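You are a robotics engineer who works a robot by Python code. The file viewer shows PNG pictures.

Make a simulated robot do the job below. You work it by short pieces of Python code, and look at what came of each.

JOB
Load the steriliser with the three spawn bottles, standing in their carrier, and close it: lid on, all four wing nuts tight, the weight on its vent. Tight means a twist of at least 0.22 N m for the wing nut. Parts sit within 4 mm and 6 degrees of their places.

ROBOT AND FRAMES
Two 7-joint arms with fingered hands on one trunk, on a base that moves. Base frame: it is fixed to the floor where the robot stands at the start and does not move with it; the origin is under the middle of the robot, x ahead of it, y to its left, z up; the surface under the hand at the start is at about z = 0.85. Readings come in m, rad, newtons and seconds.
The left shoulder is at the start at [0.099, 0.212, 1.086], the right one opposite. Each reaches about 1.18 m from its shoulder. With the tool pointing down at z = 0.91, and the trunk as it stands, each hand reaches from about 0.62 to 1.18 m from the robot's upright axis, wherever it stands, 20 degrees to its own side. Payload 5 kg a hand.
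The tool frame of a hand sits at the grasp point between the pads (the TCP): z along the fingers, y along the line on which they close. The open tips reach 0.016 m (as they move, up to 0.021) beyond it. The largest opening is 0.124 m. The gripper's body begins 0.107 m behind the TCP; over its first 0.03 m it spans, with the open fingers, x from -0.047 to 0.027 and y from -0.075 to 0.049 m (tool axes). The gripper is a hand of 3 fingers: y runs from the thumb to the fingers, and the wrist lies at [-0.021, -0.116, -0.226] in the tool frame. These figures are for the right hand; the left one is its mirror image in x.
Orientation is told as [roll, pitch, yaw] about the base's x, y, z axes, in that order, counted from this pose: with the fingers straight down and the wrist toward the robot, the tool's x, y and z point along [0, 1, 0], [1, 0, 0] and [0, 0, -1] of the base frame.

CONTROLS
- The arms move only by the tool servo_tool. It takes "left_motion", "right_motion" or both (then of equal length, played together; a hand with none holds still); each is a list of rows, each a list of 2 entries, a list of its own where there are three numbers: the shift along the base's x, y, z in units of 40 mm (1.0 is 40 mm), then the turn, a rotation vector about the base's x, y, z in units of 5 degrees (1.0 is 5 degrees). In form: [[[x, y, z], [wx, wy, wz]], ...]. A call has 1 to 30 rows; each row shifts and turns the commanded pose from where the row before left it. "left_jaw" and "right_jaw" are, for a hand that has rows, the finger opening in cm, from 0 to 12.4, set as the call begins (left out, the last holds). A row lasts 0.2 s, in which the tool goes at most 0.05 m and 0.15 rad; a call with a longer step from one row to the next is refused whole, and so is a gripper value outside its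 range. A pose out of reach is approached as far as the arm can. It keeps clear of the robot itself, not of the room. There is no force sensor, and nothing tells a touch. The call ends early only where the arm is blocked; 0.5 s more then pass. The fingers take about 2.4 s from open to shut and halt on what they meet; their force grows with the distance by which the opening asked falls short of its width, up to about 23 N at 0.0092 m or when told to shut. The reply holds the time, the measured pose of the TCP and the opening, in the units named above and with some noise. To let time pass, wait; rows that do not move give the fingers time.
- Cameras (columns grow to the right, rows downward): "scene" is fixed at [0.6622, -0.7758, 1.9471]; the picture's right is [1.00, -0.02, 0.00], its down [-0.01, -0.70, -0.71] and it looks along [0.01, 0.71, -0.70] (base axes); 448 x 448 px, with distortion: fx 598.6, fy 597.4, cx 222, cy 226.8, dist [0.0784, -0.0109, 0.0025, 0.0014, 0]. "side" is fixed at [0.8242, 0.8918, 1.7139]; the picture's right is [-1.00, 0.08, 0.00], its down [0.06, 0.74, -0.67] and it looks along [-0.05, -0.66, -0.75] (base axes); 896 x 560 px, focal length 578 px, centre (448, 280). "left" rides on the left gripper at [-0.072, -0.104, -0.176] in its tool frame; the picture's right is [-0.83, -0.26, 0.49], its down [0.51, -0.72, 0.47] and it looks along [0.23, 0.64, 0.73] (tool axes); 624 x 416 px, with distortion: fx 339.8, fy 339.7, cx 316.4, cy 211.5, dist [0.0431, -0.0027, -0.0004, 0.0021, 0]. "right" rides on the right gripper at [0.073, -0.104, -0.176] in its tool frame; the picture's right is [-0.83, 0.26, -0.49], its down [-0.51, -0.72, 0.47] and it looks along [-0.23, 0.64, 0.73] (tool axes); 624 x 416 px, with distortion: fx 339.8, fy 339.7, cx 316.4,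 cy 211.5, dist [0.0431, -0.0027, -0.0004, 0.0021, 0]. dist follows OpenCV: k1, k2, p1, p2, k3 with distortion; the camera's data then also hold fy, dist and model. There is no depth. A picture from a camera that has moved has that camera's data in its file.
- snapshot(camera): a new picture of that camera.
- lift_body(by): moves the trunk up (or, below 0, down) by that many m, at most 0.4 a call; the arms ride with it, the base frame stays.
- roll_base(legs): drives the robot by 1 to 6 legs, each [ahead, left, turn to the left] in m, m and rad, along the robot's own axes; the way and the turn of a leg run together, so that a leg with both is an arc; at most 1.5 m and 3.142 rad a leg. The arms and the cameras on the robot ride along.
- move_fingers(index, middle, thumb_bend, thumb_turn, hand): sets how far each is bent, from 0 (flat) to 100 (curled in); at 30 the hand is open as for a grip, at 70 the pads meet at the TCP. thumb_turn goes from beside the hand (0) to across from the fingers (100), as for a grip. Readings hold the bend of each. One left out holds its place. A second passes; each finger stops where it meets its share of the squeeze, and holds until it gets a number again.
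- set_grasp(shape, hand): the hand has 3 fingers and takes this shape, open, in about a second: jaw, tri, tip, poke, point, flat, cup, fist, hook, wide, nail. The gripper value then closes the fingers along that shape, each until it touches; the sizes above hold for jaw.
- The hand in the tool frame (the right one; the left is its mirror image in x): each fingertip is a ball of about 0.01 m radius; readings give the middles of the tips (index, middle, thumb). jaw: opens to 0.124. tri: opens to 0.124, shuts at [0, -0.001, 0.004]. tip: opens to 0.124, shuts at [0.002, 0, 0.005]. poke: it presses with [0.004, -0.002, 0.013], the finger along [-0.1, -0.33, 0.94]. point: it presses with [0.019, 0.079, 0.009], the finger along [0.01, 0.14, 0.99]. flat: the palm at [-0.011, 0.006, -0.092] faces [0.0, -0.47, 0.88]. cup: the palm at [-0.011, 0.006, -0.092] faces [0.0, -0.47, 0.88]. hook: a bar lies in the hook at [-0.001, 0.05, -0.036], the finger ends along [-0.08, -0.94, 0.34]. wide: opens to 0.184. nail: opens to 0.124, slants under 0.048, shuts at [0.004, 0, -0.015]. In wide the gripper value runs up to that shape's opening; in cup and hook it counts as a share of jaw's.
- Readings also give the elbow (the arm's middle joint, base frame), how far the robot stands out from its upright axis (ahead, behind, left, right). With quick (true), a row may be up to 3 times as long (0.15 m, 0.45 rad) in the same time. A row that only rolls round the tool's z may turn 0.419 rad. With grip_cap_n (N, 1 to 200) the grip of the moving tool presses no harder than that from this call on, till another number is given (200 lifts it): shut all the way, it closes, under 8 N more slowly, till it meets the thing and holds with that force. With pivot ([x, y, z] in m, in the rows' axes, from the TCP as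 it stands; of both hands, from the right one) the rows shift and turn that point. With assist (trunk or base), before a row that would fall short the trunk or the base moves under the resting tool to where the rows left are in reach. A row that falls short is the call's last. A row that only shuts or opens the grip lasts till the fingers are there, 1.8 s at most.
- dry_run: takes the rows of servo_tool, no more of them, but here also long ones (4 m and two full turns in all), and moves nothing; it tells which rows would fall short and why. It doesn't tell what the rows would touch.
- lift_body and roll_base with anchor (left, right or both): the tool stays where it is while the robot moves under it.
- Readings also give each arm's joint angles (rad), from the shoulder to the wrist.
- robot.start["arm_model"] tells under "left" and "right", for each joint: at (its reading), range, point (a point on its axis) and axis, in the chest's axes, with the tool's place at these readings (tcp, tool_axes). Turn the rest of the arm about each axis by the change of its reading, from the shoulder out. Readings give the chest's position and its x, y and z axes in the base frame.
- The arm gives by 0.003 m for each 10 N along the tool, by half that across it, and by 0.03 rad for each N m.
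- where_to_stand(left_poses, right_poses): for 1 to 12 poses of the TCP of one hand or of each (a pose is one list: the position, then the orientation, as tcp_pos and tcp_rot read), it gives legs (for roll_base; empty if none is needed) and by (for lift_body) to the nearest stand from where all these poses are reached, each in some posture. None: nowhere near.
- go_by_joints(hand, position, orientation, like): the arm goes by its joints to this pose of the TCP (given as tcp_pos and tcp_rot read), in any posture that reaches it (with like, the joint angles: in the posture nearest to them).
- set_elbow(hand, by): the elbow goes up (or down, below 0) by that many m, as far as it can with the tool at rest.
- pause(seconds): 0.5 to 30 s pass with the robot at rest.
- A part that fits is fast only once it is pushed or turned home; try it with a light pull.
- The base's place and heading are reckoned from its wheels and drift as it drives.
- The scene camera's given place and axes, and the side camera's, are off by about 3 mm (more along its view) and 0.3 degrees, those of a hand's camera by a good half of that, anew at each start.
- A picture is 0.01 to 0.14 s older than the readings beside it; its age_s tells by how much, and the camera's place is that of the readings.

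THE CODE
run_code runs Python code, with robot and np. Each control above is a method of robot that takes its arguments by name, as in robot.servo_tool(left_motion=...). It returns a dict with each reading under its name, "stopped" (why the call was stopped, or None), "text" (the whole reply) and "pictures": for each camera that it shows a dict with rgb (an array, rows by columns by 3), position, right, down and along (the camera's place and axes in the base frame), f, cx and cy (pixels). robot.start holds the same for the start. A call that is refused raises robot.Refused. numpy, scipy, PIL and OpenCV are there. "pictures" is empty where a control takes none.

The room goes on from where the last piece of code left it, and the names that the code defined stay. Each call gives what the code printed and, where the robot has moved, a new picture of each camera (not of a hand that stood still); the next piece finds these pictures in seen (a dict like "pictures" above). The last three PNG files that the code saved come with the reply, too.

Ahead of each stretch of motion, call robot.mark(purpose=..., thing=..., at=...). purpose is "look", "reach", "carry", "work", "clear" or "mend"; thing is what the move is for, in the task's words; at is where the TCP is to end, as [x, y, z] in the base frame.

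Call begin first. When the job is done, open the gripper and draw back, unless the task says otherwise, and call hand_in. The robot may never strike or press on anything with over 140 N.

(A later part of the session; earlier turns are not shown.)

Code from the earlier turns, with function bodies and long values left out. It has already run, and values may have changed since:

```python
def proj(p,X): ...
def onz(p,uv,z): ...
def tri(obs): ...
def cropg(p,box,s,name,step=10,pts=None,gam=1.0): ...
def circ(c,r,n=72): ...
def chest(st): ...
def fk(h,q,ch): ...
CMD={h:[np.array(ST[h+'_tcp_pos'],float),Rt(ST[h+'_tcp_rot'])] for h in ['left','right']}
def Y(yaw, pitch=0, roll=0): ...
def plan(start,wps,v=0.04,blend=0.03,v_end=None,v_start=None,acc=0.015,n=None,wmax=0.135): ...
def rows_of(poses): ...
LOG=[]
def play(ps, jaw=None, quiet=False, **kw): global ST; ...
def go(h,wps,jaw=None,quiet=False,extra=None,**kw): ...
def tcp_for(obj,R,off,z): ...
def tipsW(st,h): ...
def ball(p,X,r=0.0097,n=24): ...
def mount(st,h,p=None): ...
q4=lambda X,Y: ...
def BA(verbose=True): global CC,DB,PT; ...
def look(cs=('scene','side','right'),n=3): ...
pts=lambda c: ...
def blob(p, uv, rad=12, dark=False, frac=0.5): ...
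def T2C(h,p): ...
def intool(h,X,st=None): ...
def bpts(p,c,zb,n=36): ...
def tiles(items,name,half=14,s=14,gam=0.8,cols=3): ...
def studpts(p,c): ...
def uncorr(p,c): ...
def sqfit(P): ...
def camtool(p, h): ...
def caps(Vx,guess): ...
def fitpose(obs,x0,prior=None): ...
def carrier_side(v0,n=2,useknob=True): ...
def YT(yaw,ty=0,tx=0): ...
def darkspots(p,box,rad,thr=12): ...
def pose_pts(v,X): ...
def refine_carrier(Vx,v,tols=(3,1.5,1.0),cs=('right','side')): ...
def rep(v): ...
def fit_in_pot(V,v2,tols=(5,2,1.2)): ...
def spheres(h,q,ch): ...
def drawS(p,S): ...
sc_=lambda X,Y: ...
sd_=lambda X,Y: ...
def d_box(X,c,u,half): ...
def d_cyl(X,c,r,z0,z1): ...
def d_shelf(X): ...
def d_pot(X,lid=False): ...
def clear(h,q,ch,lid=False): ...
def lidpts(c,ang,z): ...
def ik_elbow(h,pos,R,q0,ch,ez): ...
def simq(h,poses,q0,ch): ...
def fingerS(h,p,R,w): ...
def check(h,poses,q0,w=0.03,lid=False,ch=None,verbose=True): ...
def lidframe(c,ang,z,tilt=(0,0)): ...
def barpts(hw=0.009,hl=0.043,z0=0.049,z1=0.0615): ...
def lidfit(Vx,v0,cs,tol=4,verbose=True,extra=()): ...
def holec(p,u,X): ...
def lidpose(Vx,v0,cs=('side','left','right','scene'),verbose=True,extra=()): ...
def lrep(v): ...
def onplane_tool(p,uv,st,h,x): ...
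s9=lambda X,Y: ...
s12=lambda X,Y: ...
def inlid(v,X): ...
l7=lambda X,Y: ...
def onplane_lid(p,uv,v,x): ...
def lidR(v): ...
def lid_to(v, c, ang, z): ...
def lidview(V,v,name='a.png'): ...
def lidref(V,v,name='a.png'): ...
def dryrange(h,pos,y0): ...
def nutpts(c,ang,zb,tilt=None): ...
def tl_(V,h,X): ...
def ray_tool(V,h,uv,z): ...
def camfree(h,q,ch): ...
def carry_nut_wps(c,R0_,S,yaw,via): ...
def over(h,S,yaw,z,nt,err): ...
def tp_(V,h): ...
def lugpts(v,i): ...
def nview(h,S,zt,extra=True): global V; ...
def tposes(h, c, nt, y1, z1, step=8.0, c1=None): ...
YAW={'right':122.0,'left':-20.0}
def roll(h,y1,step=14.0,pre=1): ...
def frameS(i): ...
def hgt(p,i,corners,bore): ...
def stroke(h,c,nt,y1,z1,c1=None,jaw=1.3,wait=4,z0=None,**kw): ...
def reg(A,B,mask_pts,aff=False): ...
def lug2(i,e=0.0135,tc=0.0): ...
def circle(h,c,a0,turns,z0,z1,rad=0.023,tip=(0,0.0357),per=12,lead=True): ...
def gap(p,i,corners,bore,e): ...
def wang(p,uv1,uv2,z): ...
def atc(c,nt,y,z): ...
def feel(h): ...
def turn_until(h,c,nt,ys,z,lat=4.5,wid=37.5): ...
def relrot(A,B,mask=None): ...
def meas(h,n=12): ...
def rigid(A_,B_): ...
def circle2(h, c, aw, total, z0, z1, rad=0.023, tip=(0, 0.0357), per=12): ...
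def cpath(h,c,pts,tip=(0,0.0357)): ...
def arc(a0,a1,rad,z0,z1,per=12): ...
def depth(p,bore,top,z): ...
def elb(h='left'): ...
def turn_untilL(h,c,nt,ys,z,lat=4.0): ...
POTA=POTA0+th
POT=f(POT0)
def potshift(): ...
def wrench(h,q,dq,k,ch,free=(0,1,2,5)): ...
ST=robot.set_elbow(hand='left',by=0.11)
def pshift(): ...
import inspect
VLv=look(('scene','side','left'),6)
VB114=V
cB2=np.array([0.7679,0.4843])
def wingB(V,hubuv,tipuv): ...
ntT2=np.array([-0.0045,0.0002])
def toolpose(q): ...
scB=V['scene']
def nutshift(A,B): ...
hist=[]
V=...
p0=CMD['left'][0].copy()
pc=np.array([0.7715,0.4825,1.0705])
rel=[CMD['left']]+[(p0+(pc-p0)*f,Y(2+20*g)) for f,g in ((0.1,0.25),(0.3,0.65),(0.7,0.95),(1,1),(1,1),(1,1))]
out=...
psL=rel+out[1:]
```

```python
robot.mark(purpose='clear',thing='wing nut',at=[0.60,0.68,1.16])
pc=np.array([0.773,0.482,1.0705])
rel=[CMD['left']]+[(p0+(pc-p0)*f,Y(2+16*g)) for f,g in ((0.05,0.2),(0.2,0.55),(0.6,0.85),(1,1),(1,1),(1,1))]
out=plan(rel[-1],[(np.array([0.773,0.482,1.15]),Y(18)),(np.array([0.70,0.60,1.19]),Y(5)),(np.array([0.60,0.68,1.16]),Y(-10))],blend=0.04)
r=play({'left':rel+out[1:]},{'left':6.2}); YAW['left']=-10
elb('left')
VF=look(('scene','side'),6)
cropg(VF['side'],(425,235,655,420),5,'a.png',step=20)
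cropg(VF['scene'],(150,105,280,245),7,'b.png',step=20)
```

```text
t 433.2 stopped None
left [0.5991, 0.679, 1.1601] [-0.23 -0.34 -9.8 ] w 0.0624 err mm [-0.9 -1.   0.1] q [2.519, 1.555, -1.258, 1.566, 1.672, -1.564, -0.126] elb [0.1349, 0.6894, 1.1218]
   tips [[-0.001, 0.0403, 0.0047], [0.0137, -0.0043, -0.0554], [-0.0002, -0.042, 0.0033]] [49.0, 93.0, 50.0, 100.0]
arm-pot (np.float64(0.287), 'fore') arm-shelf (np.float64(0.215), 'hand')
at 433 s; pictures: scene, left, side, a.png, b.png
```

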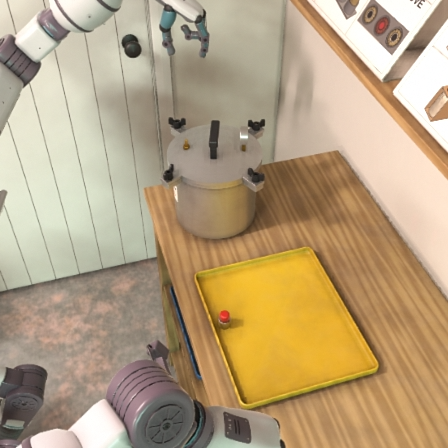

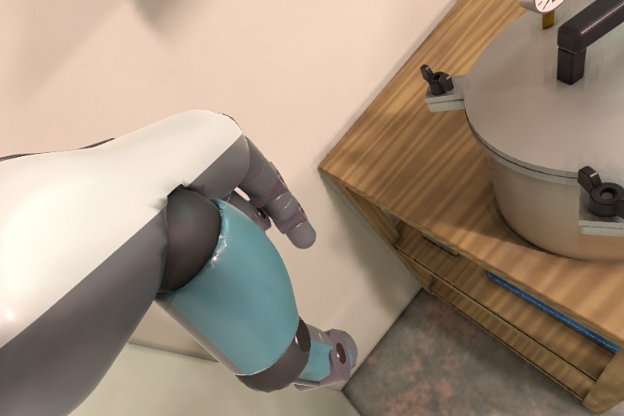

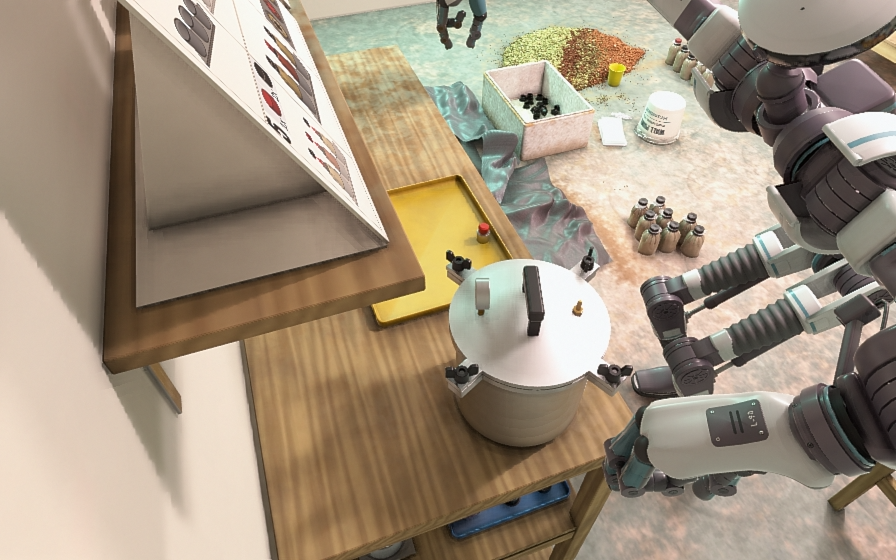

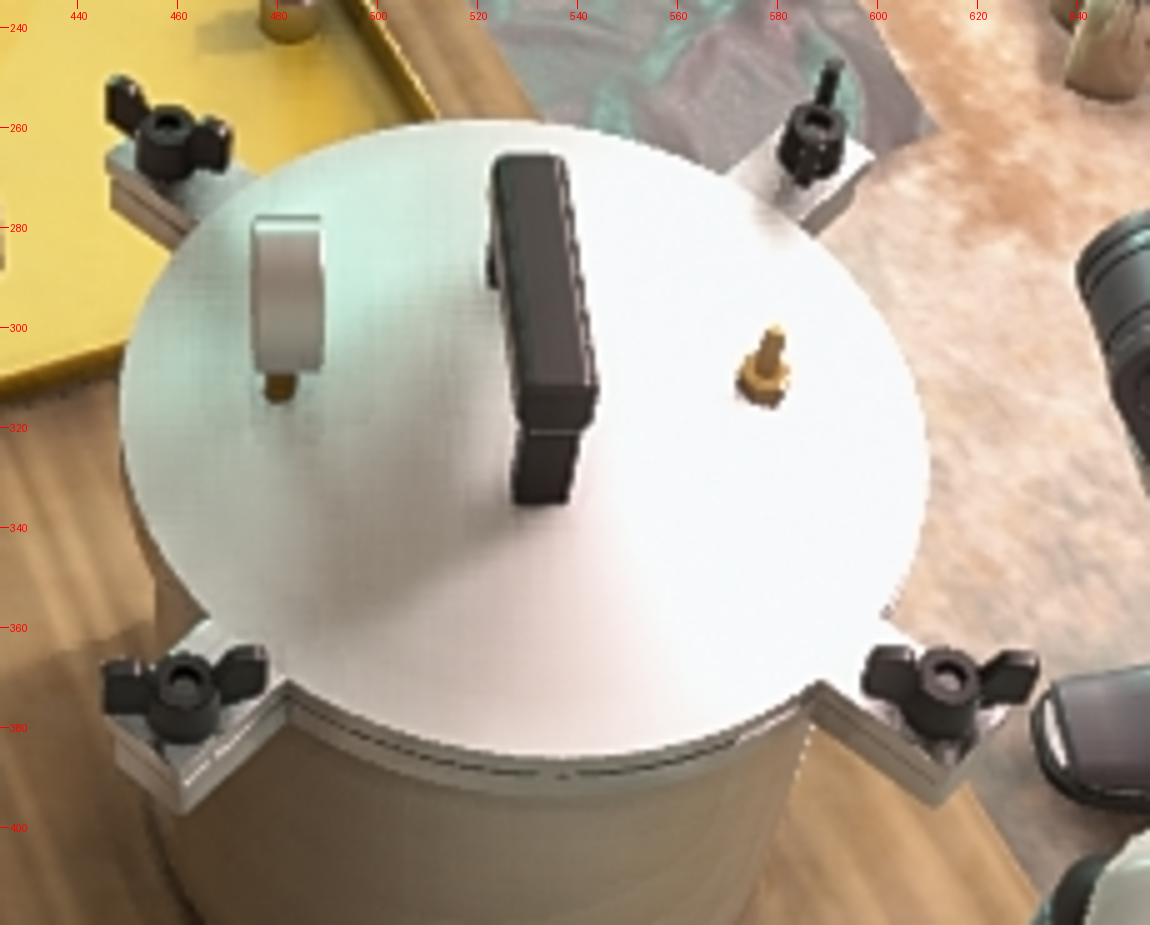

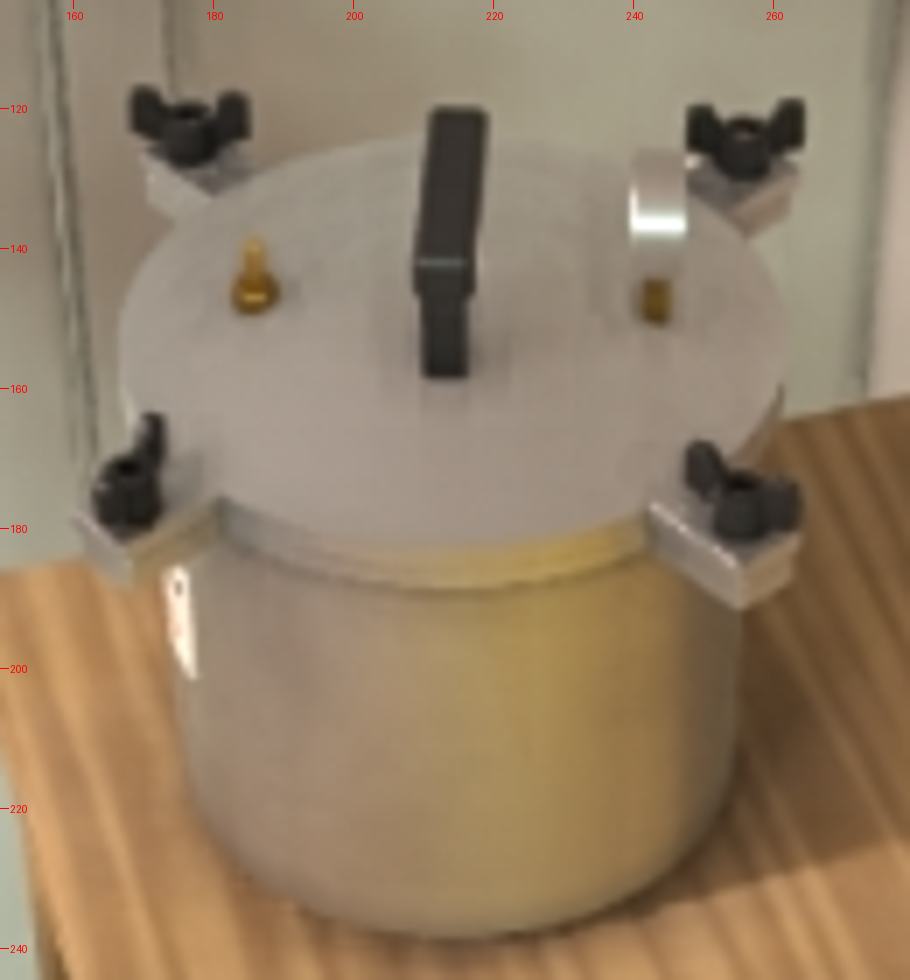

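```python
for h,rg in (('right',range(72,85)),('right',range(95,106)),('left',range(118,131)),('left',range(143,160))):
    print(h)
    for i in rg:
        r=LOG[i]; t=np.array(r[h+'_fingertips']); p=r[h+'_tcp_pos']
        print(i,r['clock'],np.round(p,4),np.round(np.degrees(r[h+'_tcp_rot']),2),t[0]*1e3,t[2]*1e3,'line %.1f'%np.degrees(np.arctan2(t[0,0]-t[2,0],t[0,1]-t[2,1])),r[h+'_bend'])
```

```text
right
72 183.5 [0.5958 0.2713 1.0703] [ 0.   -0.17 97.  ] [ 0.4 32.9  5.1] [  0.1 -36.    3.1] line 0.2 [53.0, 93.0, 53.0, 100.0]
73 186.1 [0.5979 0.2686 1.0696] [ 0.23 -0.46 49.9 ] [ 3.1 16.3  4.5] [ -0.2 -16.4   3. ] line 5.8 [65.0, 100.0, 65.0, 100.0]
74 187.9 [0.597  0.2688 1.0691] [0.23 0.17 4.93] [ 3.1 16.3  4.5] [  0.3 -18.    3. ] line 4.7 [65.0, 100.0, 64.0, 100.0]
75 189.7 [0.5961 0.2698 1.0686] [  0.29   0.06 -40.05] [ 1.6 17.   5.3] [  1.3 -16.6   2.5] line 0.5 [65.0, 100.0, 64.0, 100.0]
76 191.5 [0.5957 0.272  1.0693] [  0.23  -0.11 -85.08] [ 1.6 17.   5.3] [ -0.1 -17.2   2.8] line 2.8 [65.0, 100.0, 65.0, 100.0]
77 196.3 [0.5954 0.2706 1.0695] [ 0.11  0.17 97.06] [ 0.4 34.3  5.6] [ -0.2 -35.9   4.2] line 0.5 [53.0, 93.0, 54.0, 100.0]
78 199.0 [0.5971 0.2696 1.07  ] [ 0.29 -0.06 50.02] [ 3.1 16.1  5.7] [ -1.4 -16.9   3.4] line 7.8 [65.0, 100.0, 65.0, 100.0]
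79 200.9 [0.5982 0.2689 1.07  ] [ 0.17 -0.11  5.27] [ 3.1 16.1  5.7] [ -1.2 -18.    3.5] line 7.2 [65.0, 100.0, 65.0, 100.0]
80 202.8 [0.5966 0.2702 1.069 ] [  0.11  -0.23 -39.99] [ 1.6 16.1  5.3] [ -0.9 -17.    2.7] line 4.3 [65.0, 100.0, 65.0, 100.0]
81 204.7 [0.5952 0.2728 1.0693] [  0.4   -0.29 -84.51] [ 3.5 14.6  4.6] [ -9.9 -18.1   2. ] line 22.3 [66.0, 100.0, 65.0, 100.0]
82 205.9 [0.5962 0.273  1.0695] [  0.4    0.17 -93.85] [ 4.3 13.9  4.6] [-14.7 -18.7   2.5] line 30.2 [66.0, 100.0, 67.0, 100.0]
83 208.5 [0.5967 0.2719 1.0966] [  0.17   0.06 -57.75] [ 1.7 24.6  5.1] [  1.  -25.6   3.8] line 0.8 [59.0, 93.0, 60.0, 100.0]
84 212.9 [0.8771 0.2038 0.9067] [ 0.    0.17 66.23] [ 1.7 24.6  5.1] [  1.  -25.6   3.8] line 0.8 [59.0, 93.0, 60.0, 100.0]
right
95 245.6 [0.7843 0.2975 1.0713] [ 0.11  0.11 80.1 ] [-0.1 36.8  4.9] [ -1.  -39.3   3. ] line 0.7 [52.0, 93.0, 52.0, 100.0]
96 248.4 [0.7568 0.2843 1.0691] [0.23 0.11 3.9 ] [-0.1 36.8  4.9] [ -0.4 -37.5   4.7] line 0.2 [52.0, 93.0, 54.0, 100.0]
97 251.8 [0.7559 0.2814 1.0687] [  0.29  -0.06 -31.86] [ 3.4 16.2  5. ] [ -1.7 -17.    3. ] line 8.7 [66.0, 100.0, 65.0, 100.0]
98 253.6 [0.7554 0.2818 1.0689] [  0.    -0.11 -67.78] [ 3.4 16.2  5. ] [ -0.5 -16.5   3.6] line 6.8 [65.0, 100.0, 65.0, 100.0]
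99 258.3 [0.7557 0.2813 1.0704] [  0.    -0.52 114.13] [ 0.3 34.8  4.5] [  0.4 -35.7   4.5] line -0.1 [53.0, 93.0, 55.0, 100.0]
100 261.9 [0.7586 0.2828 1.0706] [ 0.11  0.   72.14] [ 2.9 14.9  3.6] [ -2.1 -17.2   3.3] line 8.9 [66.0, 100.0, 65.0, 100.0]
101 263.6 [0.758  0.2816 1.0705] [ 0.29 -0.34 36.1 ] [ 2.6 15.   5.4] [ -1.2 -18.7   4. ] line 6.4 [66.0, 100.0, 65.0, 100.0]
102 265.2 [0.757  0.2812 1.0704] [-0.06 -0.06  0.17] [ 2.6 15.   5.4] [ -1.2 -18.7   4. ] line 6.4 [67.0, 100.0, 65.0, 100.0]
103 266.9 [0.7577 0.2844 1.0712] [  0.97  -0.11 -32.26] [ 5.  15.5  5.1] [-15.2 -17.5   2.4] line 31.5 [66.0, 96.0, 67.0, 100.0]
104 272.2 [ 0.6999 -0.4001  1.082 ] [-0.17  0.06  0.17] [ 2.5 24.7  6.4] [  0.5 -25.9   3.6] line 2.3 [59.0, 93.0, 61.0, 100.0]
105 277.2 [ 0.6999 -0.3999  1.082 ] [-0.17  0.06  0.17] [ 2.5 24.7  6.4] [  0.5 -25.9   3.6] line 2.3 [59.0, 93.0, 61.0, 100.0]
left
118 318.8 [0.5772 0.4962 1.0691] [-0.29 -0.29 90.93] [-0.1 34.7  5. ] [ -0.7 -36.7   2.6] line 0.5 [53.0, 93.0, 52.0, 100.0]
119 325.5 [0.5799 0.4968 1.0706] [  0.06   0.   -88.87] [-3.  16.   4.9] [ -0.3 -18.    3.3] line -4.5 [66.0, 100.0, 64.0, 100.0]
120 330.6 [0.5796 0.4964 1.0703] [-0.34  0.17 92.99] [-0.3 33.4  5.8] [  0.1 -35.9   2.5] line -0.3 [53.0, 93.0, 54.0, 100.0]
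121 333.8 [0.5788 0.4986 1.0697] [ 0.29  0.06 19.77] [-3.1 17.5  5.4] [  0.3 -18.3   2.5] line -5.4 [64.0, 100.0, 65.0, 100.0]
122 335.9 [0.5788 0.5015 1.0694] [  0.69  -0.46 -33.98] [-2.4 16.   4.6] [ -8.6 -16.4   3.2] line 10.8 [64.0, 100.0, 65.0, 99.0]
123 338.3 [0.5712 0.4902 1.0694] [  0.17   0.   -57.87] [-1.2 30.6  5. ] [  0.3 -32.3   3.7] line -1.4 [56.0, 93.0, 56.0, 100.0]
124 340.9 [0.5708 0.4901 1.0702] [ -0.06  -0.34 -77.69] [-2.1 18.   3.4] [ -0.6 -18.1   3.5] line -2.4 [65.0, 100.0, 64.0, 100.0]
125 343.0 [0.5713 0.4889 1.0685] [  -0.11   -0.06 -119.69] [-2.1 17.4  5.3] [ -3.8 -18.1   2.7] line 2.7 [64.0, 100.0, 64.0, 100.0]
126 348.2 [0.5682 0.4891 1.0699] [-0.23 -0.06 60.91] [ 0.1 34.   4.6] [  0.6 -36.8   3.1] line -0.4 [54.0, 93.0, 53.0, 100.0]
127 351.0 [0.5674 0.4928 1.0701] [-0.06 -0.17 15.76] [-2.4 20.   5.7] [ -8.8 -18.7   2.9] line 9.4 [61.0, 100.0, 64.0, 99.0]
128 352.2 [0.5658 0.4967 1.0706] [ 0.17 -0.11  4.81] [-2.4 20.   5.7] [-14.1 -18.3   2.6] line 17.0 [61.0, 100.0, 64.0, 96.0]
129 353.7 [0.5679 0.4912 1.0704] [-0.23  0.    3.27] [ 0.8 37.1  4.6] [ -0.4 -38.4   4.2] line 0.9 [52.0, 93.0, 52.0, 100.0]
130 357.9 [ 0.7409 -0.1468  1.1585] [  0.06   0.11 -32.09] [ 0.8 37.1  4.6] [ -0.4 -38.4   4.2] line 0.9 [52.0, 93.0, 52.0, 100.0]
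left
143 393.3 [0.7693 0.4857 1.0715] [ -0.34  -0.06 103.25] [ 0.4 34.6  4.7] [  0.2 -36.7   3.8] line 0.2 [53.0, 93.0, 53.0, 100.0]
144 401.2 [0.7703 0.4857 1.0742] [  0.06   0.06 -68.01] [-2.3 16.   5. ] [ -0.6 -17.1   3.8] line -2.9 [65.0, 100.0, 65.0, 100.0]
145 406.3 [0.7705 0.4848 1.07  ] [ -0.06  -0.06 108.23] [ 0.2 33.2  5.2] [  0.5 -36.    4.3] line -0.2 [53.0, 93.0, 55.0, 100.0]
146 409.2 [0.7687 0.4837 1.0693] [ 0.   -0.52 55.35] [-3.2 16.7  5.5] [ -0.7 -19.1   3.2] line -4.0 [65.0, 100.0, 64.0, 100.0]
147 410.9 [0.7698 0.4857 1.0691] [-0.11 -0.23 15.3 ] [-1.8 15.9  5. ] [ -1.  -18.1   3.3] line -1.3 [65.0, 100.0, 64.0, 100.0]
148 412.7 [0.7704 0.4856 1.0691] [  0.06  -0.11 -24.47] [-2.8 14.7  3.6] [ -2.7 -18.    2.6] line -0.2 [66.0, 100.0, 64.0, 100.0]
149 414.3 [0.772  0.486  1.0696] [  0.06  -0.23 -61.54] [-2.2 16.5  5.2] [ -2.7 -18.    2.6] line 0.8 [65.0, 100.0, 64.0, 100.0]
150 415.1 [0.772  0.4856 1.0698] [  0.4   -0.06 -71.16] [-2.1 16.6  5.7] [ -2.7 -18.    2.6] line 1.0 [65.0, 100.0, 65.0, 100.0]
151 420.2 [0.7709 0.4847 1.0707] [ -0.23   0.23 114.25] [ 0.2 35.2  3.9] [ -0.3 -35.8   1.8] line 0.4 [53.0, 93.0, 53.0, 100.0]
152 422.3 [0.7652 0.4828 1.0699] [ 0.06 -0.06 92.7 ] [-1.7 17.6  4.5] [ -5.4 -20.1   3.6] line 5.6 [64.0, 100.0, 63.0, 99.0]
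153 423.3 [0.7647 0.4836 1.0704] [ 0.06 -0.34 79.07] [-2.9 19.2  4.9] [ -7.2 -20.4   2.5] line 6.2 [64.0, 100.0, 64.0, 99.0]
154 424.3 [0.7657 0.4849 1.0697] [ 0.11 -0.11 65.2 ] [-2.9 19.2  4.9] [-10.8 -18.9   3. ] line 11.7 [63.0, 100.0, 64.0, 98.0]
155 425.2 [0.7667 0.4862 1.0706] [ 0.06 -0.11 53.06] [-2.9 19.2  4.9] [-11.3 -18.4   3.4] line 12.6 [63.0, 100.0, 64.0, 97.0]
156 426.1 [0.766  0.4857 1.0708] [ 0.34 -0.23 41.31] [-2.9 19.2  4.9] [-13.3 -17.8   3.1] line 15.7 [63.0, 100.0, 65.0, 96.0]
157 427.1 [0.7658 0.4875 1.0698] [ 0.06 -0.17 29.68] [-2.9 19.2  4.9] [-14.  -16.6   3. ] line 17.2 [63.0, 100.0, 65.0, 96.0]
158 428.1 [0.7667 0.4895 1.0706] [ 0.23 -0.17 17.59] [-2.9 19.2  4.9] [-14.7 -17.9   3.1] line 17.6 [63.0, 100.0, 65.0, 96.0]
159 429.2 [0.7686 0.4895 1.0701] [ 0.17 -0.52  4.53] [-1.8 21.2  4.7] [-20.9 -14.9   2.4] line 27.9 [62.0, 100.0, 64.0, 93.0]
at 433 s; pictures: none, as the robot has not moved
```

```python
print(tiles([(VF['side'],(578,306)),(VF['scene'],(185,143)),(VF['side'],(483,233)),(VF['scene'],(224,319))],'a.png',half=14,s=20,cols=2,gam=0.9))
```

```text
[(564, 292, 592, 320), (171, 129, 199, 157), (469, 219, 497, 247), (210, 305, 238, 333)]
at 433 s; pictures: a.png
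```

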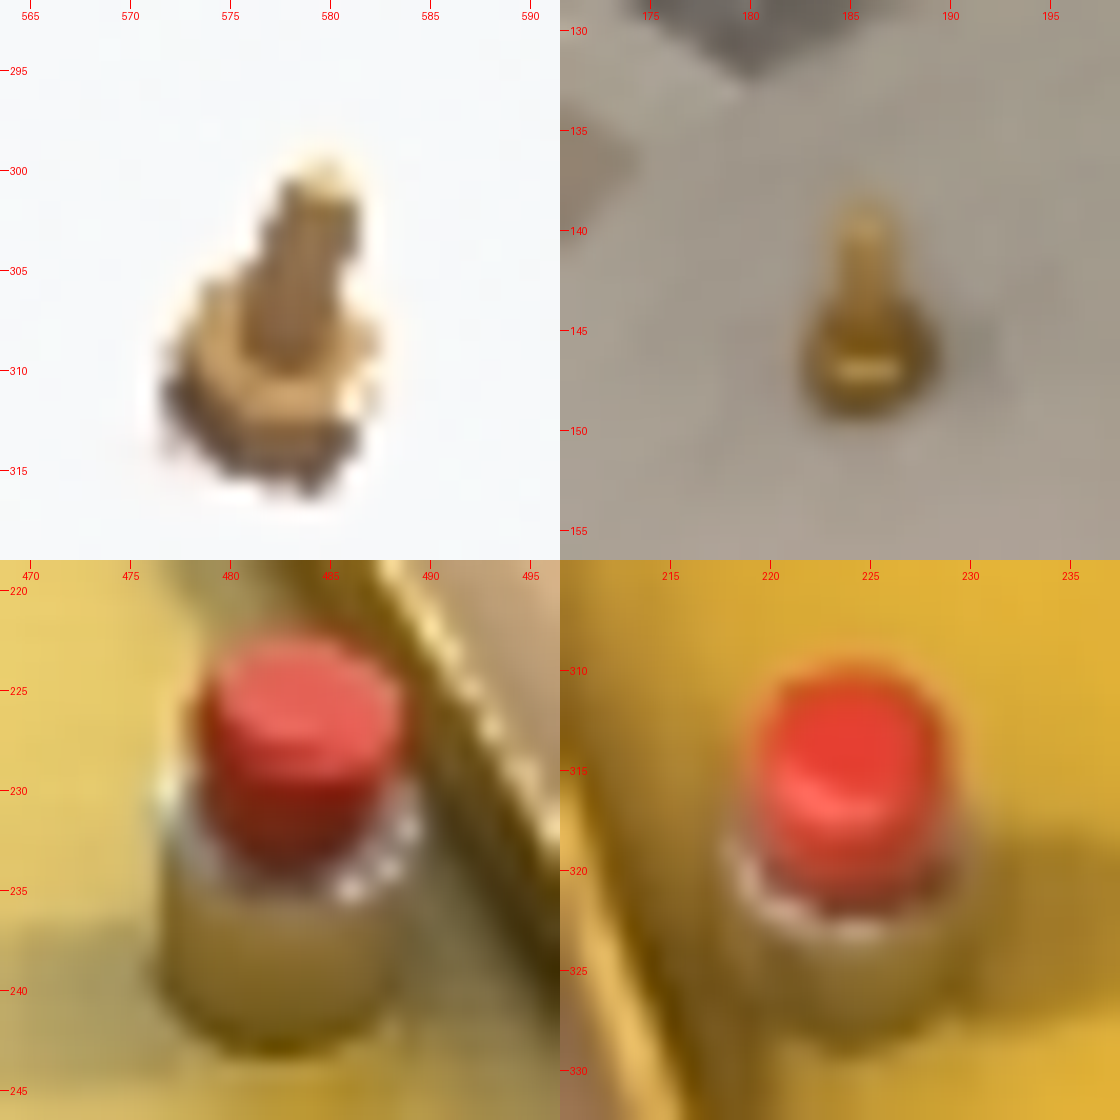

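```python
Vt=tri([(VF['side'],(579.4,300.7)),(VF['scene'],(185.7,139.4))]); Vb=tri([(VF['side'],(577.9,308.3)),(VF['scene'],(185.9,144.9))])
Wt=tri([(VF['side'],(483.7,225.8)),(VF['scene'],(224.2,313.6))])
print(Vt,Vb,Wt)
print(onz(VF['side'],(482.3,238.7),0.856),onz(VF['scene'],(224.3,324.5),0.856))
print(POT,POTA)
print(ST['right_joint angles'],ST['right_elbow'])
```

```text
(array([0.6004, 0.388 , 1.087 ]), array([-0.1,  0. , -0.3, -0.1])) (array([0.5998, 0.3885, 1.0704]), array([-0.2,  0. , -0.4, -0.1])) (array([0.6832, 0.0186, 0.8915]), array([-0.4,  0. , -0.4, -0. ]))
[0.6839 0.0203 0.856 ] [0.6843 0.0153 0.856 ]
[0.6675 0.3864] -46.70409000453305
[2.686, 1.304, -1.672, 1.963, 1.438, -1.36, 0.674] [0.2391, -0.6637, 1.1708]
at 433 s; pictures: none, as the robot has not moved
```

```python
POT=np.array([0.6685,0.3855]); POTA=-48.5
VENT=np.array([0.6003,0.3882]); WGT=np.array([0.6833,0.0188])
qR=np.array(ST['right_joint angles'])
for yp,yv in ((75,75),(75,55),(60,45),(85,70)):
    ps1=plan(CMD['right'],[(np.r_[WGT+[0,-0.03],0.99],Y(yp-5)),(np.r_[WGT,0.925],Y(yp))],blend=0.05)
    q1=check('right',ps1,qR,w=0.035,lid=True)
    ps2=plan(ps1[-1],[(np.r_[WGT,0.888],Y(yp))]); q2=check('right',ps2,q1,w=0.035,lid=True,verbose=False)
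    ps3=plan(ps2[-1],[(np.r_[WGT,1.0],Y(yp)),(np.array([0.64,0.14,1.17]),Y((yp+yv)/2)),(np.r_[VENT-[0,0.03],1.175],Y(yv)),(np.r_[VENT,1.15],Y(yv))],blend=0.06)
    q3=check('right',ps3,q2,w=0.022,lid=True)
    ps4=plan(ps3[-1],[(np.r_[VENT,1.10],Y(yv))]); q4=check('right',ps4,q3,w=None,lid=True)
    print()
```

```text
ok True pot (np.float64(0.184), 'finger16') shelf (np.float64(0.289), 'wrist13') end q [ 2.29  0.67 -1.59  1.8   2.   -1.03 -0.58] elbow [ 0.4907 -0.4807  1.1374] rows 16
ok True pot (np.float64(0.029), 'finger18') shelf (np.float64(0.207), 'wrist18') end q [ 2.62 -0.05 -1.5   1.32  2.11 -1.08 -0.22] elbow [ 0.5288 -0.1518  1.2967] rows 18
ok True pot (np.float64(0.064), 'hand4') shelf (np.float64(0.207), 'wrist0') end q [ 2.57 -0.03 -1.54  1.39  2.07 -1.01 -0.21] elbow [ 0.5384 -0.1583  1.2762] rows 4

ok True pot (np.float64(0.184), 'finger16') shelf (np.float64(0.289), 'wrist13') end q [ 2.29  0.67 -1.59  1.8   2.   -1.03 -0.58] elbow [ 0.4907 -0.4807  1.1374] rows 16
ok True pot (np.float64(0.029), 'finger18') shelf (np.float64(0.243), 'hand16') end q [ 2.72 -0.02 -1.6   1.43  1.97 -0.97  0.23] elbow [ 0.5076 -0.1643  1.3404] rows 18
ok True pot (np.float64(0.064), 'hand4') shelf (np.float64(0.244), 'hand0') end q [ 2.69 -0.02 -1.65  1.5   1.92 -0.9   0.27] elbow [ 0.5169 -0.1672  1.3245] rows 4

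ok True pot (np.float64(0.184), 'finger15') shelf (np.float64(0.314), 'wrist12') end q [ 2.33  0.71 -1.64  1.89  1.82 -0.92 -0.22] elbow [ 0.4793 -0.4946  1.1502] rows 15
ok True pot (np.float64(0.029), 'finger18') shelf (np.float64(0.241), 'hand16') end q [ 2.74 -0.02 -1.59  1.47  1.84 -1.    0.49] elbow [ 0.5039 -0.1633  1.3463] rows 18
ok True pot (np.float64(0.064), 'hand4') shelf (np.float64(0.242), 'hand0') end q [ 2.7  -0.02 -1.64  1.53  1.78 -0.94  0.54] elbow [ 0.5133 -0.1654  1.3307] rows 4

ok True pot (np.float64(0.182), 'finger17') shelf (np.float64(0.273), 'wrist14') end q [ 2.27  0.64 -1.57  1.74  2.09 -1.12 -0.78] elbow [ 0.4999 -0.4676  1.1311] rows 17
ok True pot (np.float64(0.029), 'finger18') shelf (np.float64(0.217), 'wrist18') end q [ 2.66 -0.04 -1.55  1.35  2.11 -1.03 -0.13] elbow [ 0.5208 -0.1572  1.3148] rows 18
ok True pot (np.float64(0.064), 'hand4') shelf (np.float64(0.217), 'wrist0') end q [ 2.62 -0.03 -1.59  1.42  2.07 -0.96 -0.1 ] elbow [ 0.5304 -0.1625  1.2961] rows 4
at 433 s; pictures: none, as the robot has not moved
```

```python
robot.mark(purpose='reach',thing='weight',at=[WGT[0],WGT[1],0.888])
ps1=plan(CMD['right'],[(np.r_[WGT+[0,-0.03],0.99],Y(70)),(np.r_[WGT,0.922],Y(75))],blend=0.05)
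r=play({'right':ps1}); YAW['right']=75
V=look(('scene','side','right'),4); VH=V
cropg(V['right'],(230,240,350,360),8,'a.png',gam=0.8)
```

```text
t 436.9 stopped None
right [0.6826, 0.0189, 0.9234] [ 0.57  0.06 92.48] w 0.0274 err mm [-0.7  0.1  1.4] q [2.246, 0.67, -1.52, 1.805, 1.953, -1.077, -0.541] elb [0.497, -0.4798, 1.1156]
   tips [[0.0025, 0.0247, 0.0064], [-0.012, -0.0046, -0.0574], [0.0005, -0.0259, 0.0036]] [59.0, 93.0, 61.0, 100.0]
at 437 s; pictures: scene, right, side, a.png
```

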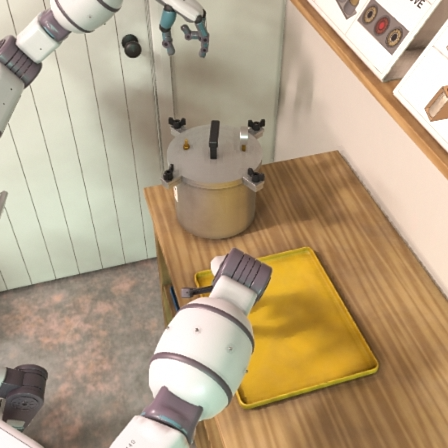

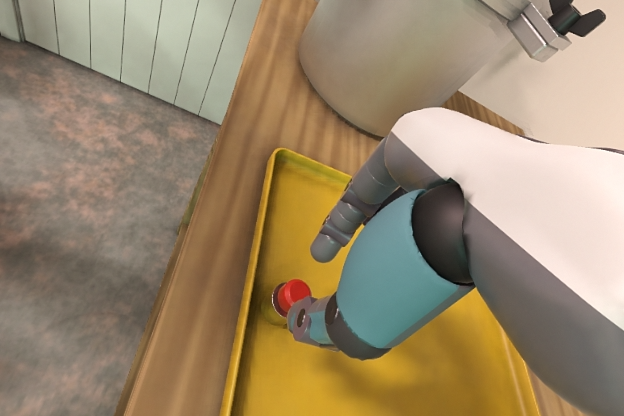

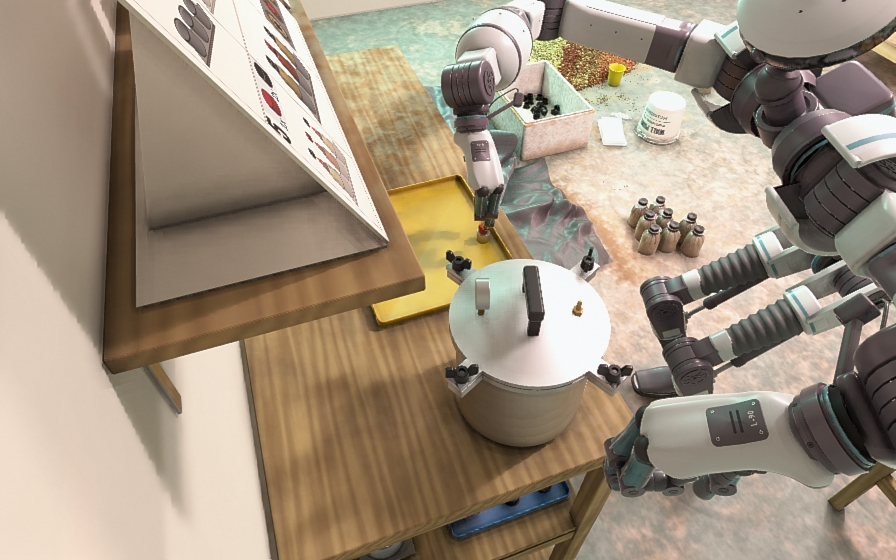

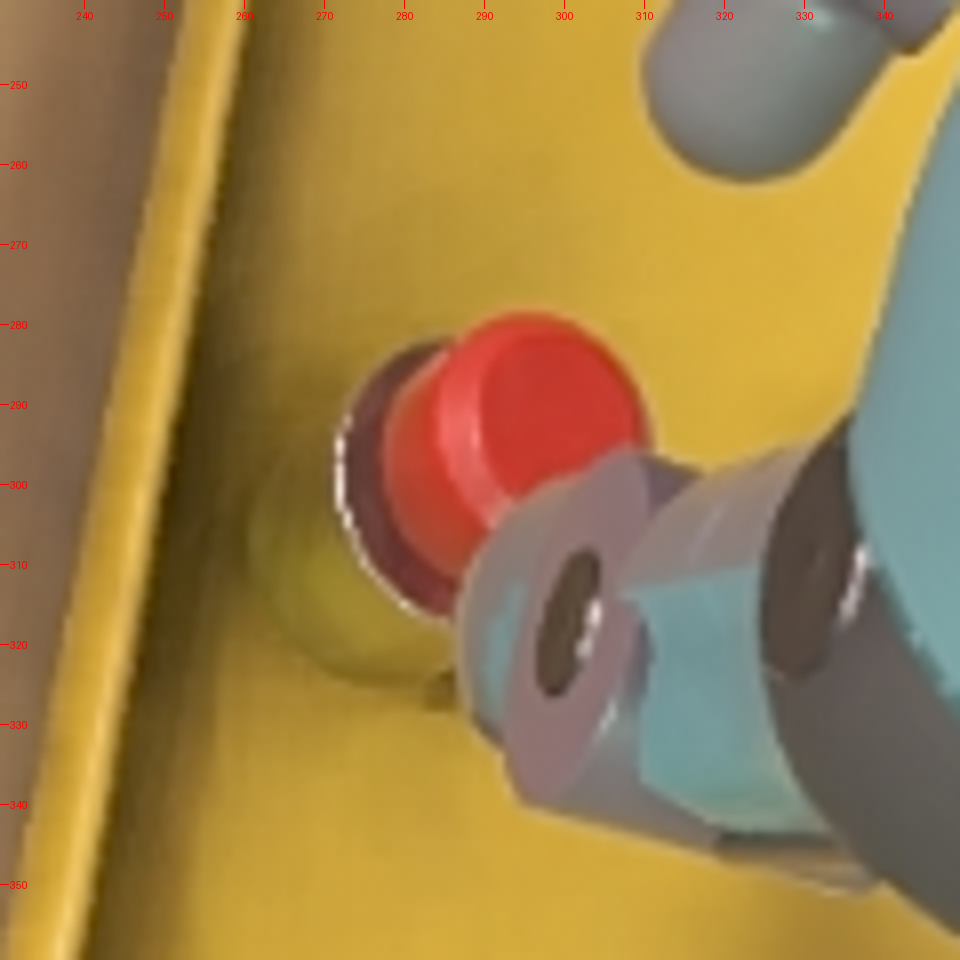

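```python
print(ST['text'])
p,R=fk('right',np.array(ST['right_joint angles']),chest(ST))[:2]; print(p,np.degrees(np.arctan2(R[1,1],R[0,1])))
p,R=tp_(V,'right'); print(p,np.degrees(np.arctan2(R[1,1],R[0,1])))
print([round(float(np.degrees(np.arctan2(R[1,1],R[0,1]))),1) for _,R in ps1])
print(np.round(np.array(rows_of(ps1))[:,1,:].sum(0)*5,2))
```

```text
clock: 436.9
left_tcp_pos: [0.5988, 0.6787, 1.1603]
left_tcp_rot: [-0.003, -0.004, -0.169]
left_gripper_width: 0.0624
left_shape: tip
left_bend: [49.0, 93.0, 50.0, 100.0]
left_fingertips: [[-0.001, 0.0403, 0.0047], [0.0137, -0.0043, -0.0554], [-0.0002, -0.042, 0.0033]]
left_joint angles: [2.531, 1.55, -1.258, 1.56, 1.67, -1.574, -0.124]
left_elbow: [0.1348, 0.6893, 1.1183]
right_tcp_pos: [0.6826, 0.0189, 0.9234]
right_tcp_rot: [0.01, 0.001, 1.614]
right_gripper_width: 0.0274
right_shape: tip
right_bend: [59.0, 93.0, 61.0, 100.0]
right_fingertips: [[0.0025, 0.0247, 0.0064], [-0.012, -0.0046, -0.0574], [0.0005, -0.0259, 0.0036]]
right_joint angles: [2.246, 0.67, -1.52, 1.805, 1.953, -1.077, -0.541]
right_elbow: [0.497, -0.4798, 1.1156]
right joints allow a turn about the tool's z of: [3.84, -2.618]
trunk travel left (down, up): [-0.279, 0.285]
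robot x, y, heading: [-0.0028, 0.003, 0.001]
stands out: [0.774, 0.296, 0.802, 0.559]
chest position: [0.0811, -0.0011, 1.1059]
chest axes: [[0.8114, 0.0001, -0.5845], [0.0, 1.0, 0.0001], [0.5845, -0.0001, 0.8114]]
[0.6831 0.0175 0.9243] 92.28689242060625
[0.6813 0.0173 0.923 ] 92.41286033279222
[0.0, 2.5, 7.9, 15.3, 22.9, 30.5, 38.1, 45.6, 53.2, 60.8, 68.4, 76.0, 83.5, 88.7, 91.0, 92.1, 92.7]
[ 0.39  0.07 92.68]
at 437 s; pictures: none, as the robot has not moved
```

```python
R0=np.array([[0,1,0],[1,0,0],[0,0,-1.]]).T
print(Y(0)); CMD['left'][1]=Y(-10); YAW['right']=92.7
p=VH['right']
cropg(p,(250,265,325,335),13,'a.png',gam=0.8,step=5)
Wtop=tri([(VF['side'],(483.7,225.8)),(VF['scene'],(224.2,313.6)),(p,(299.3,291.3))]); print(Wtop)
# silhouette fit of the stepped cylinder
def sil(c,r,z): return proj(p,circ(np.r_[c,z],r,120))
c=onz(p,(299.3,291.3),0.8925)[:2]; print(c)
pts=np.vstack([sil(c,0.0085,0.8925),sil(c,0.011,0.890),sil(c,0.011,0.878),sil(c,0.014,0.878),sil(c,0.014,0.856)])
cropg(p,(250,265,325,335),13,'a.png',gam=0.8,step=5,pts=pts)
```

```text
[[ 0.  1.  0.]
 [ 1.  0.  0.]
 [ 0.  0. -1.]]
(array([0.6824, 0.0195, 0.8915]), array([ 0.1,  0.3, -0.8, -0.4,  0.2,  0.3]))
[0.6819 0.0191]
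at 437 s; pictures: a.png
```

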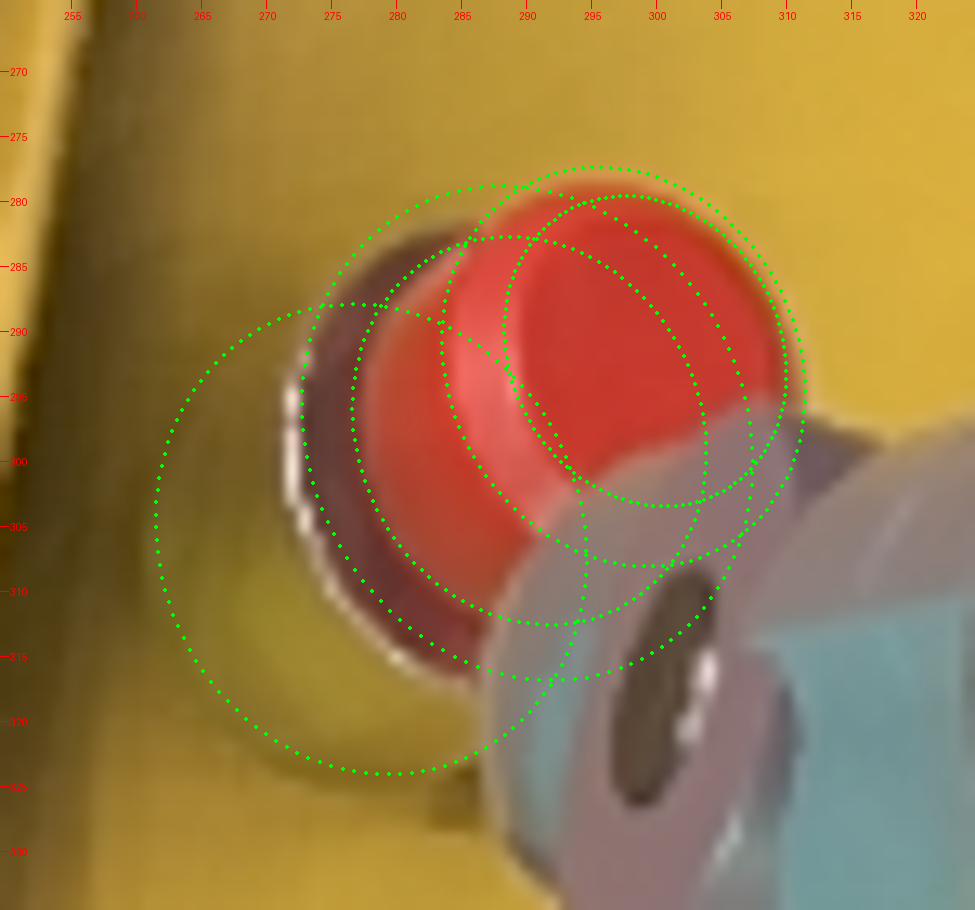

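```python
Wc=np.array([0.682,0.0187,0.886]); t=tl_(VH,'right',Wc); print('tool',t, tp_(VH,'right')[0])
Rw=Y(92.7); d=tp_(VH,'right')[1]@np.array([t[0]-0.0012,t[1]+0.0006,0])
tgt=np.r_[CMD['right'][0][:2]+d[:2],0.8885]; print(tgt)
r=go('right',[(tgt,Rw)],v=0.015)
V=look(('side','right'),3)
cropg(V['right'],(260,230,370,340),8,'a.png',gam=0.8)
```

```text
tool [-0.0011  0.0014  0.037 ] [0.6813 0.0173 0.923 ]
[0.6855 0.0209 0.8885]
t 437.9 stopped None
right [0.6873, 0.02, 0.8904] [-0.06  0.06 92.7 ] w 0.0274 err mm [ 1.8 -0.9  1.9] q [2.215, 0.668, -1.524, 1.808, 1.918, -1.056, -0.557] elb [0.4964, -0.4803, 1.0944]
   tips [[0.0025, 0.0247, 0.0064], [-0.012, -0.0046, -0.0574], [0.0005, -0.0259, 0.0036]] [59.0, 93.0, 61.0, 100.0]
at 438 s; pictures: scene, right, side, a.png
```

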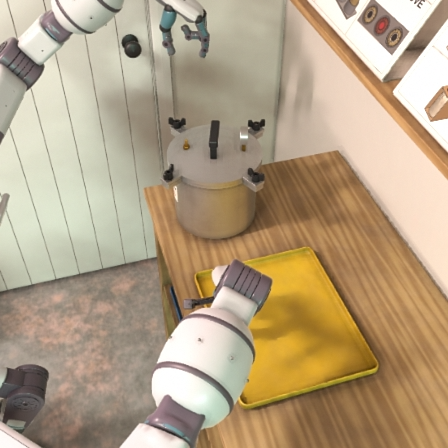

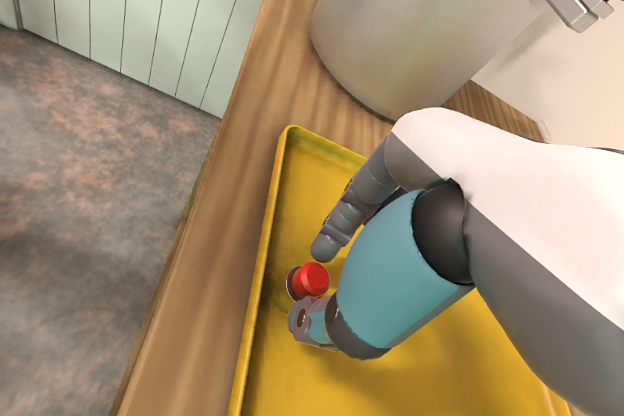

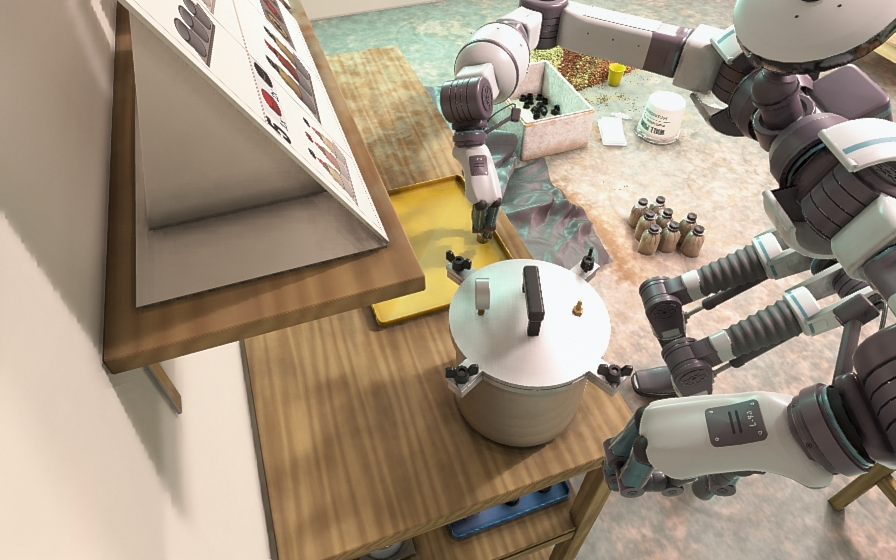

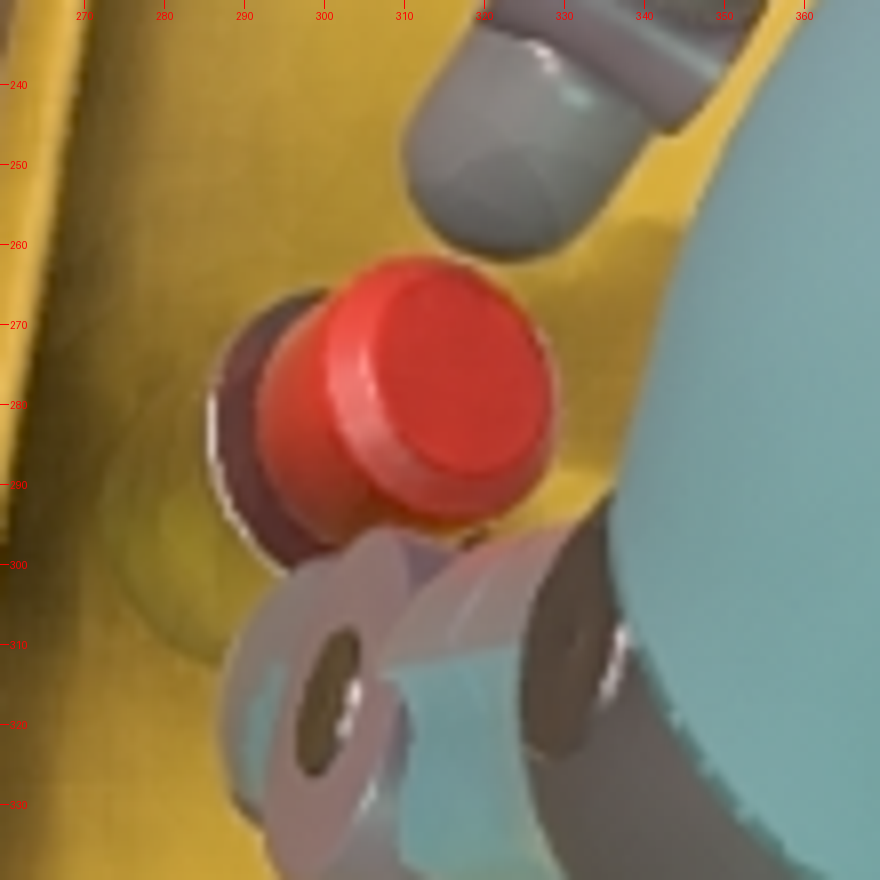

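```python
t=ray_tool(V,'right',(317.2,275.7),-0.0015); print(t)
dx=np.clip(t[0]-0.0012,-0.002,0.002); 
p0=CMD['right'][0].copy(); p1=p0+Rw@np.array([dx,0,0])
r=play({'right':[(p0,Rw)]+[(p1,Rw)]*6},{'right':1.3},grip_cap_n=7)
V=look(('side','right'),3); VG=V
cropg(V['right'],(260,230,370,340),8,'a.png',gam=0.8)
```

```text
[ 0.0024  0.0004 -0.0015]
t 439.4 stopped None
right [0.6859, 0.0212, 0.8904] [-0.06  0.06 92.7 ] w 0.0168 err mm [1.6 0.3 1.9] q [2.215, 0.668, -1.524, 1.812, 1.916, -1.056, -0.555] elb [0.4974, -0.4811, 1.0918]
   tips [[0.0024, 0.0171, 0.0056], [-0.0124, -0.0052, -0.0667], [0.0002, -0.0207, 0.0025]] [64.0, 99.0, 64.0, 100.0]
at 439 s; pictures: scene, right, side, a.png
```

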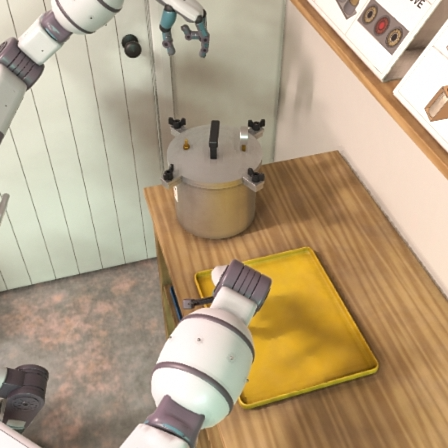

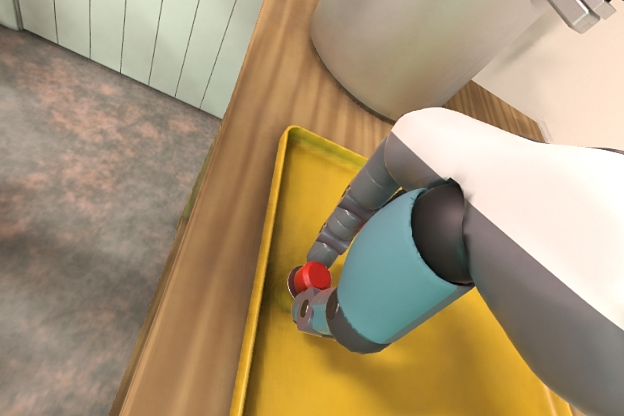

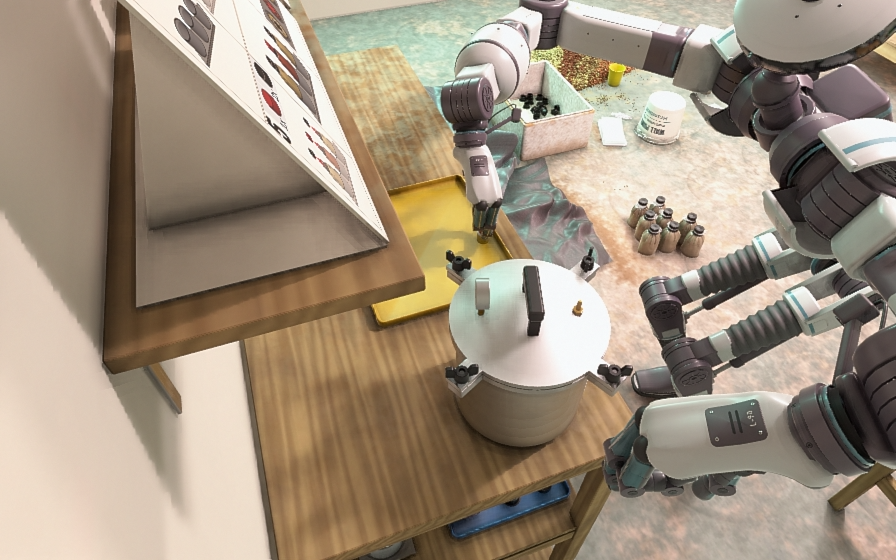

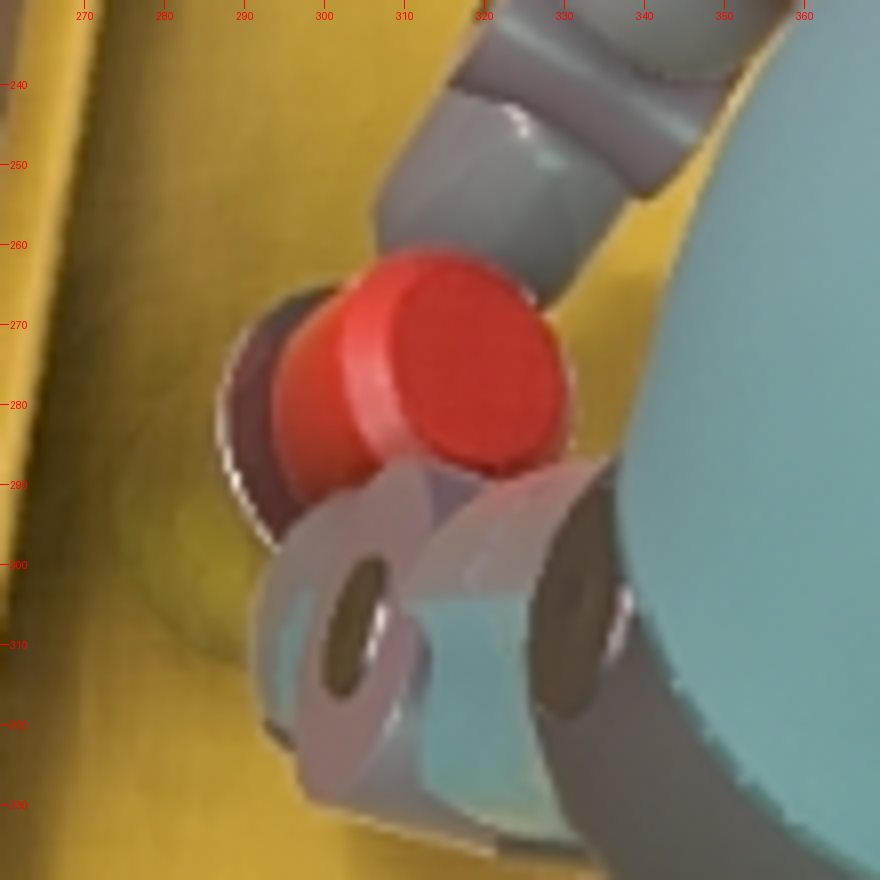

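```python
robot.mark(purpose='carry',thing='weight',at=[0.600,0.388,1.105])
r=go('right',[(np.r_[CMD['right'][0][:2],0.95],Rw)],v=0.02,v_start=0.004,acc=0.008,v_end=0.008)
V=look(('side','right'),4); VW=V
cropg(V['right'],(260,230,370,340),8,'a.png',gam=0.8)
cropg(V['side'],(455,175,515,235),12,'b.png',gam=0.8)
```

```text
t 440.8 stopped None
right [0.6862, 0.0202, 0.9523] [-0.06  0.06 92.7 ] w 0.0167 err mm [ 1.9 -0.7  2.3] q [2.283, 0.66, -1.491, 1.791, 1.979, -1.117, -0.538] elb [0.4978, -0.4819, 1.1242]
   tips [[0.0024, 0.0171, 0.0056], [-0.0116, -0.0033, -0.0716], [0.0002, -0.0207, 0.0025]] [64.0, 100.0, 64.0, 100.0]
at 441 s; pictures: scene, right, side, a.png, b.png
```

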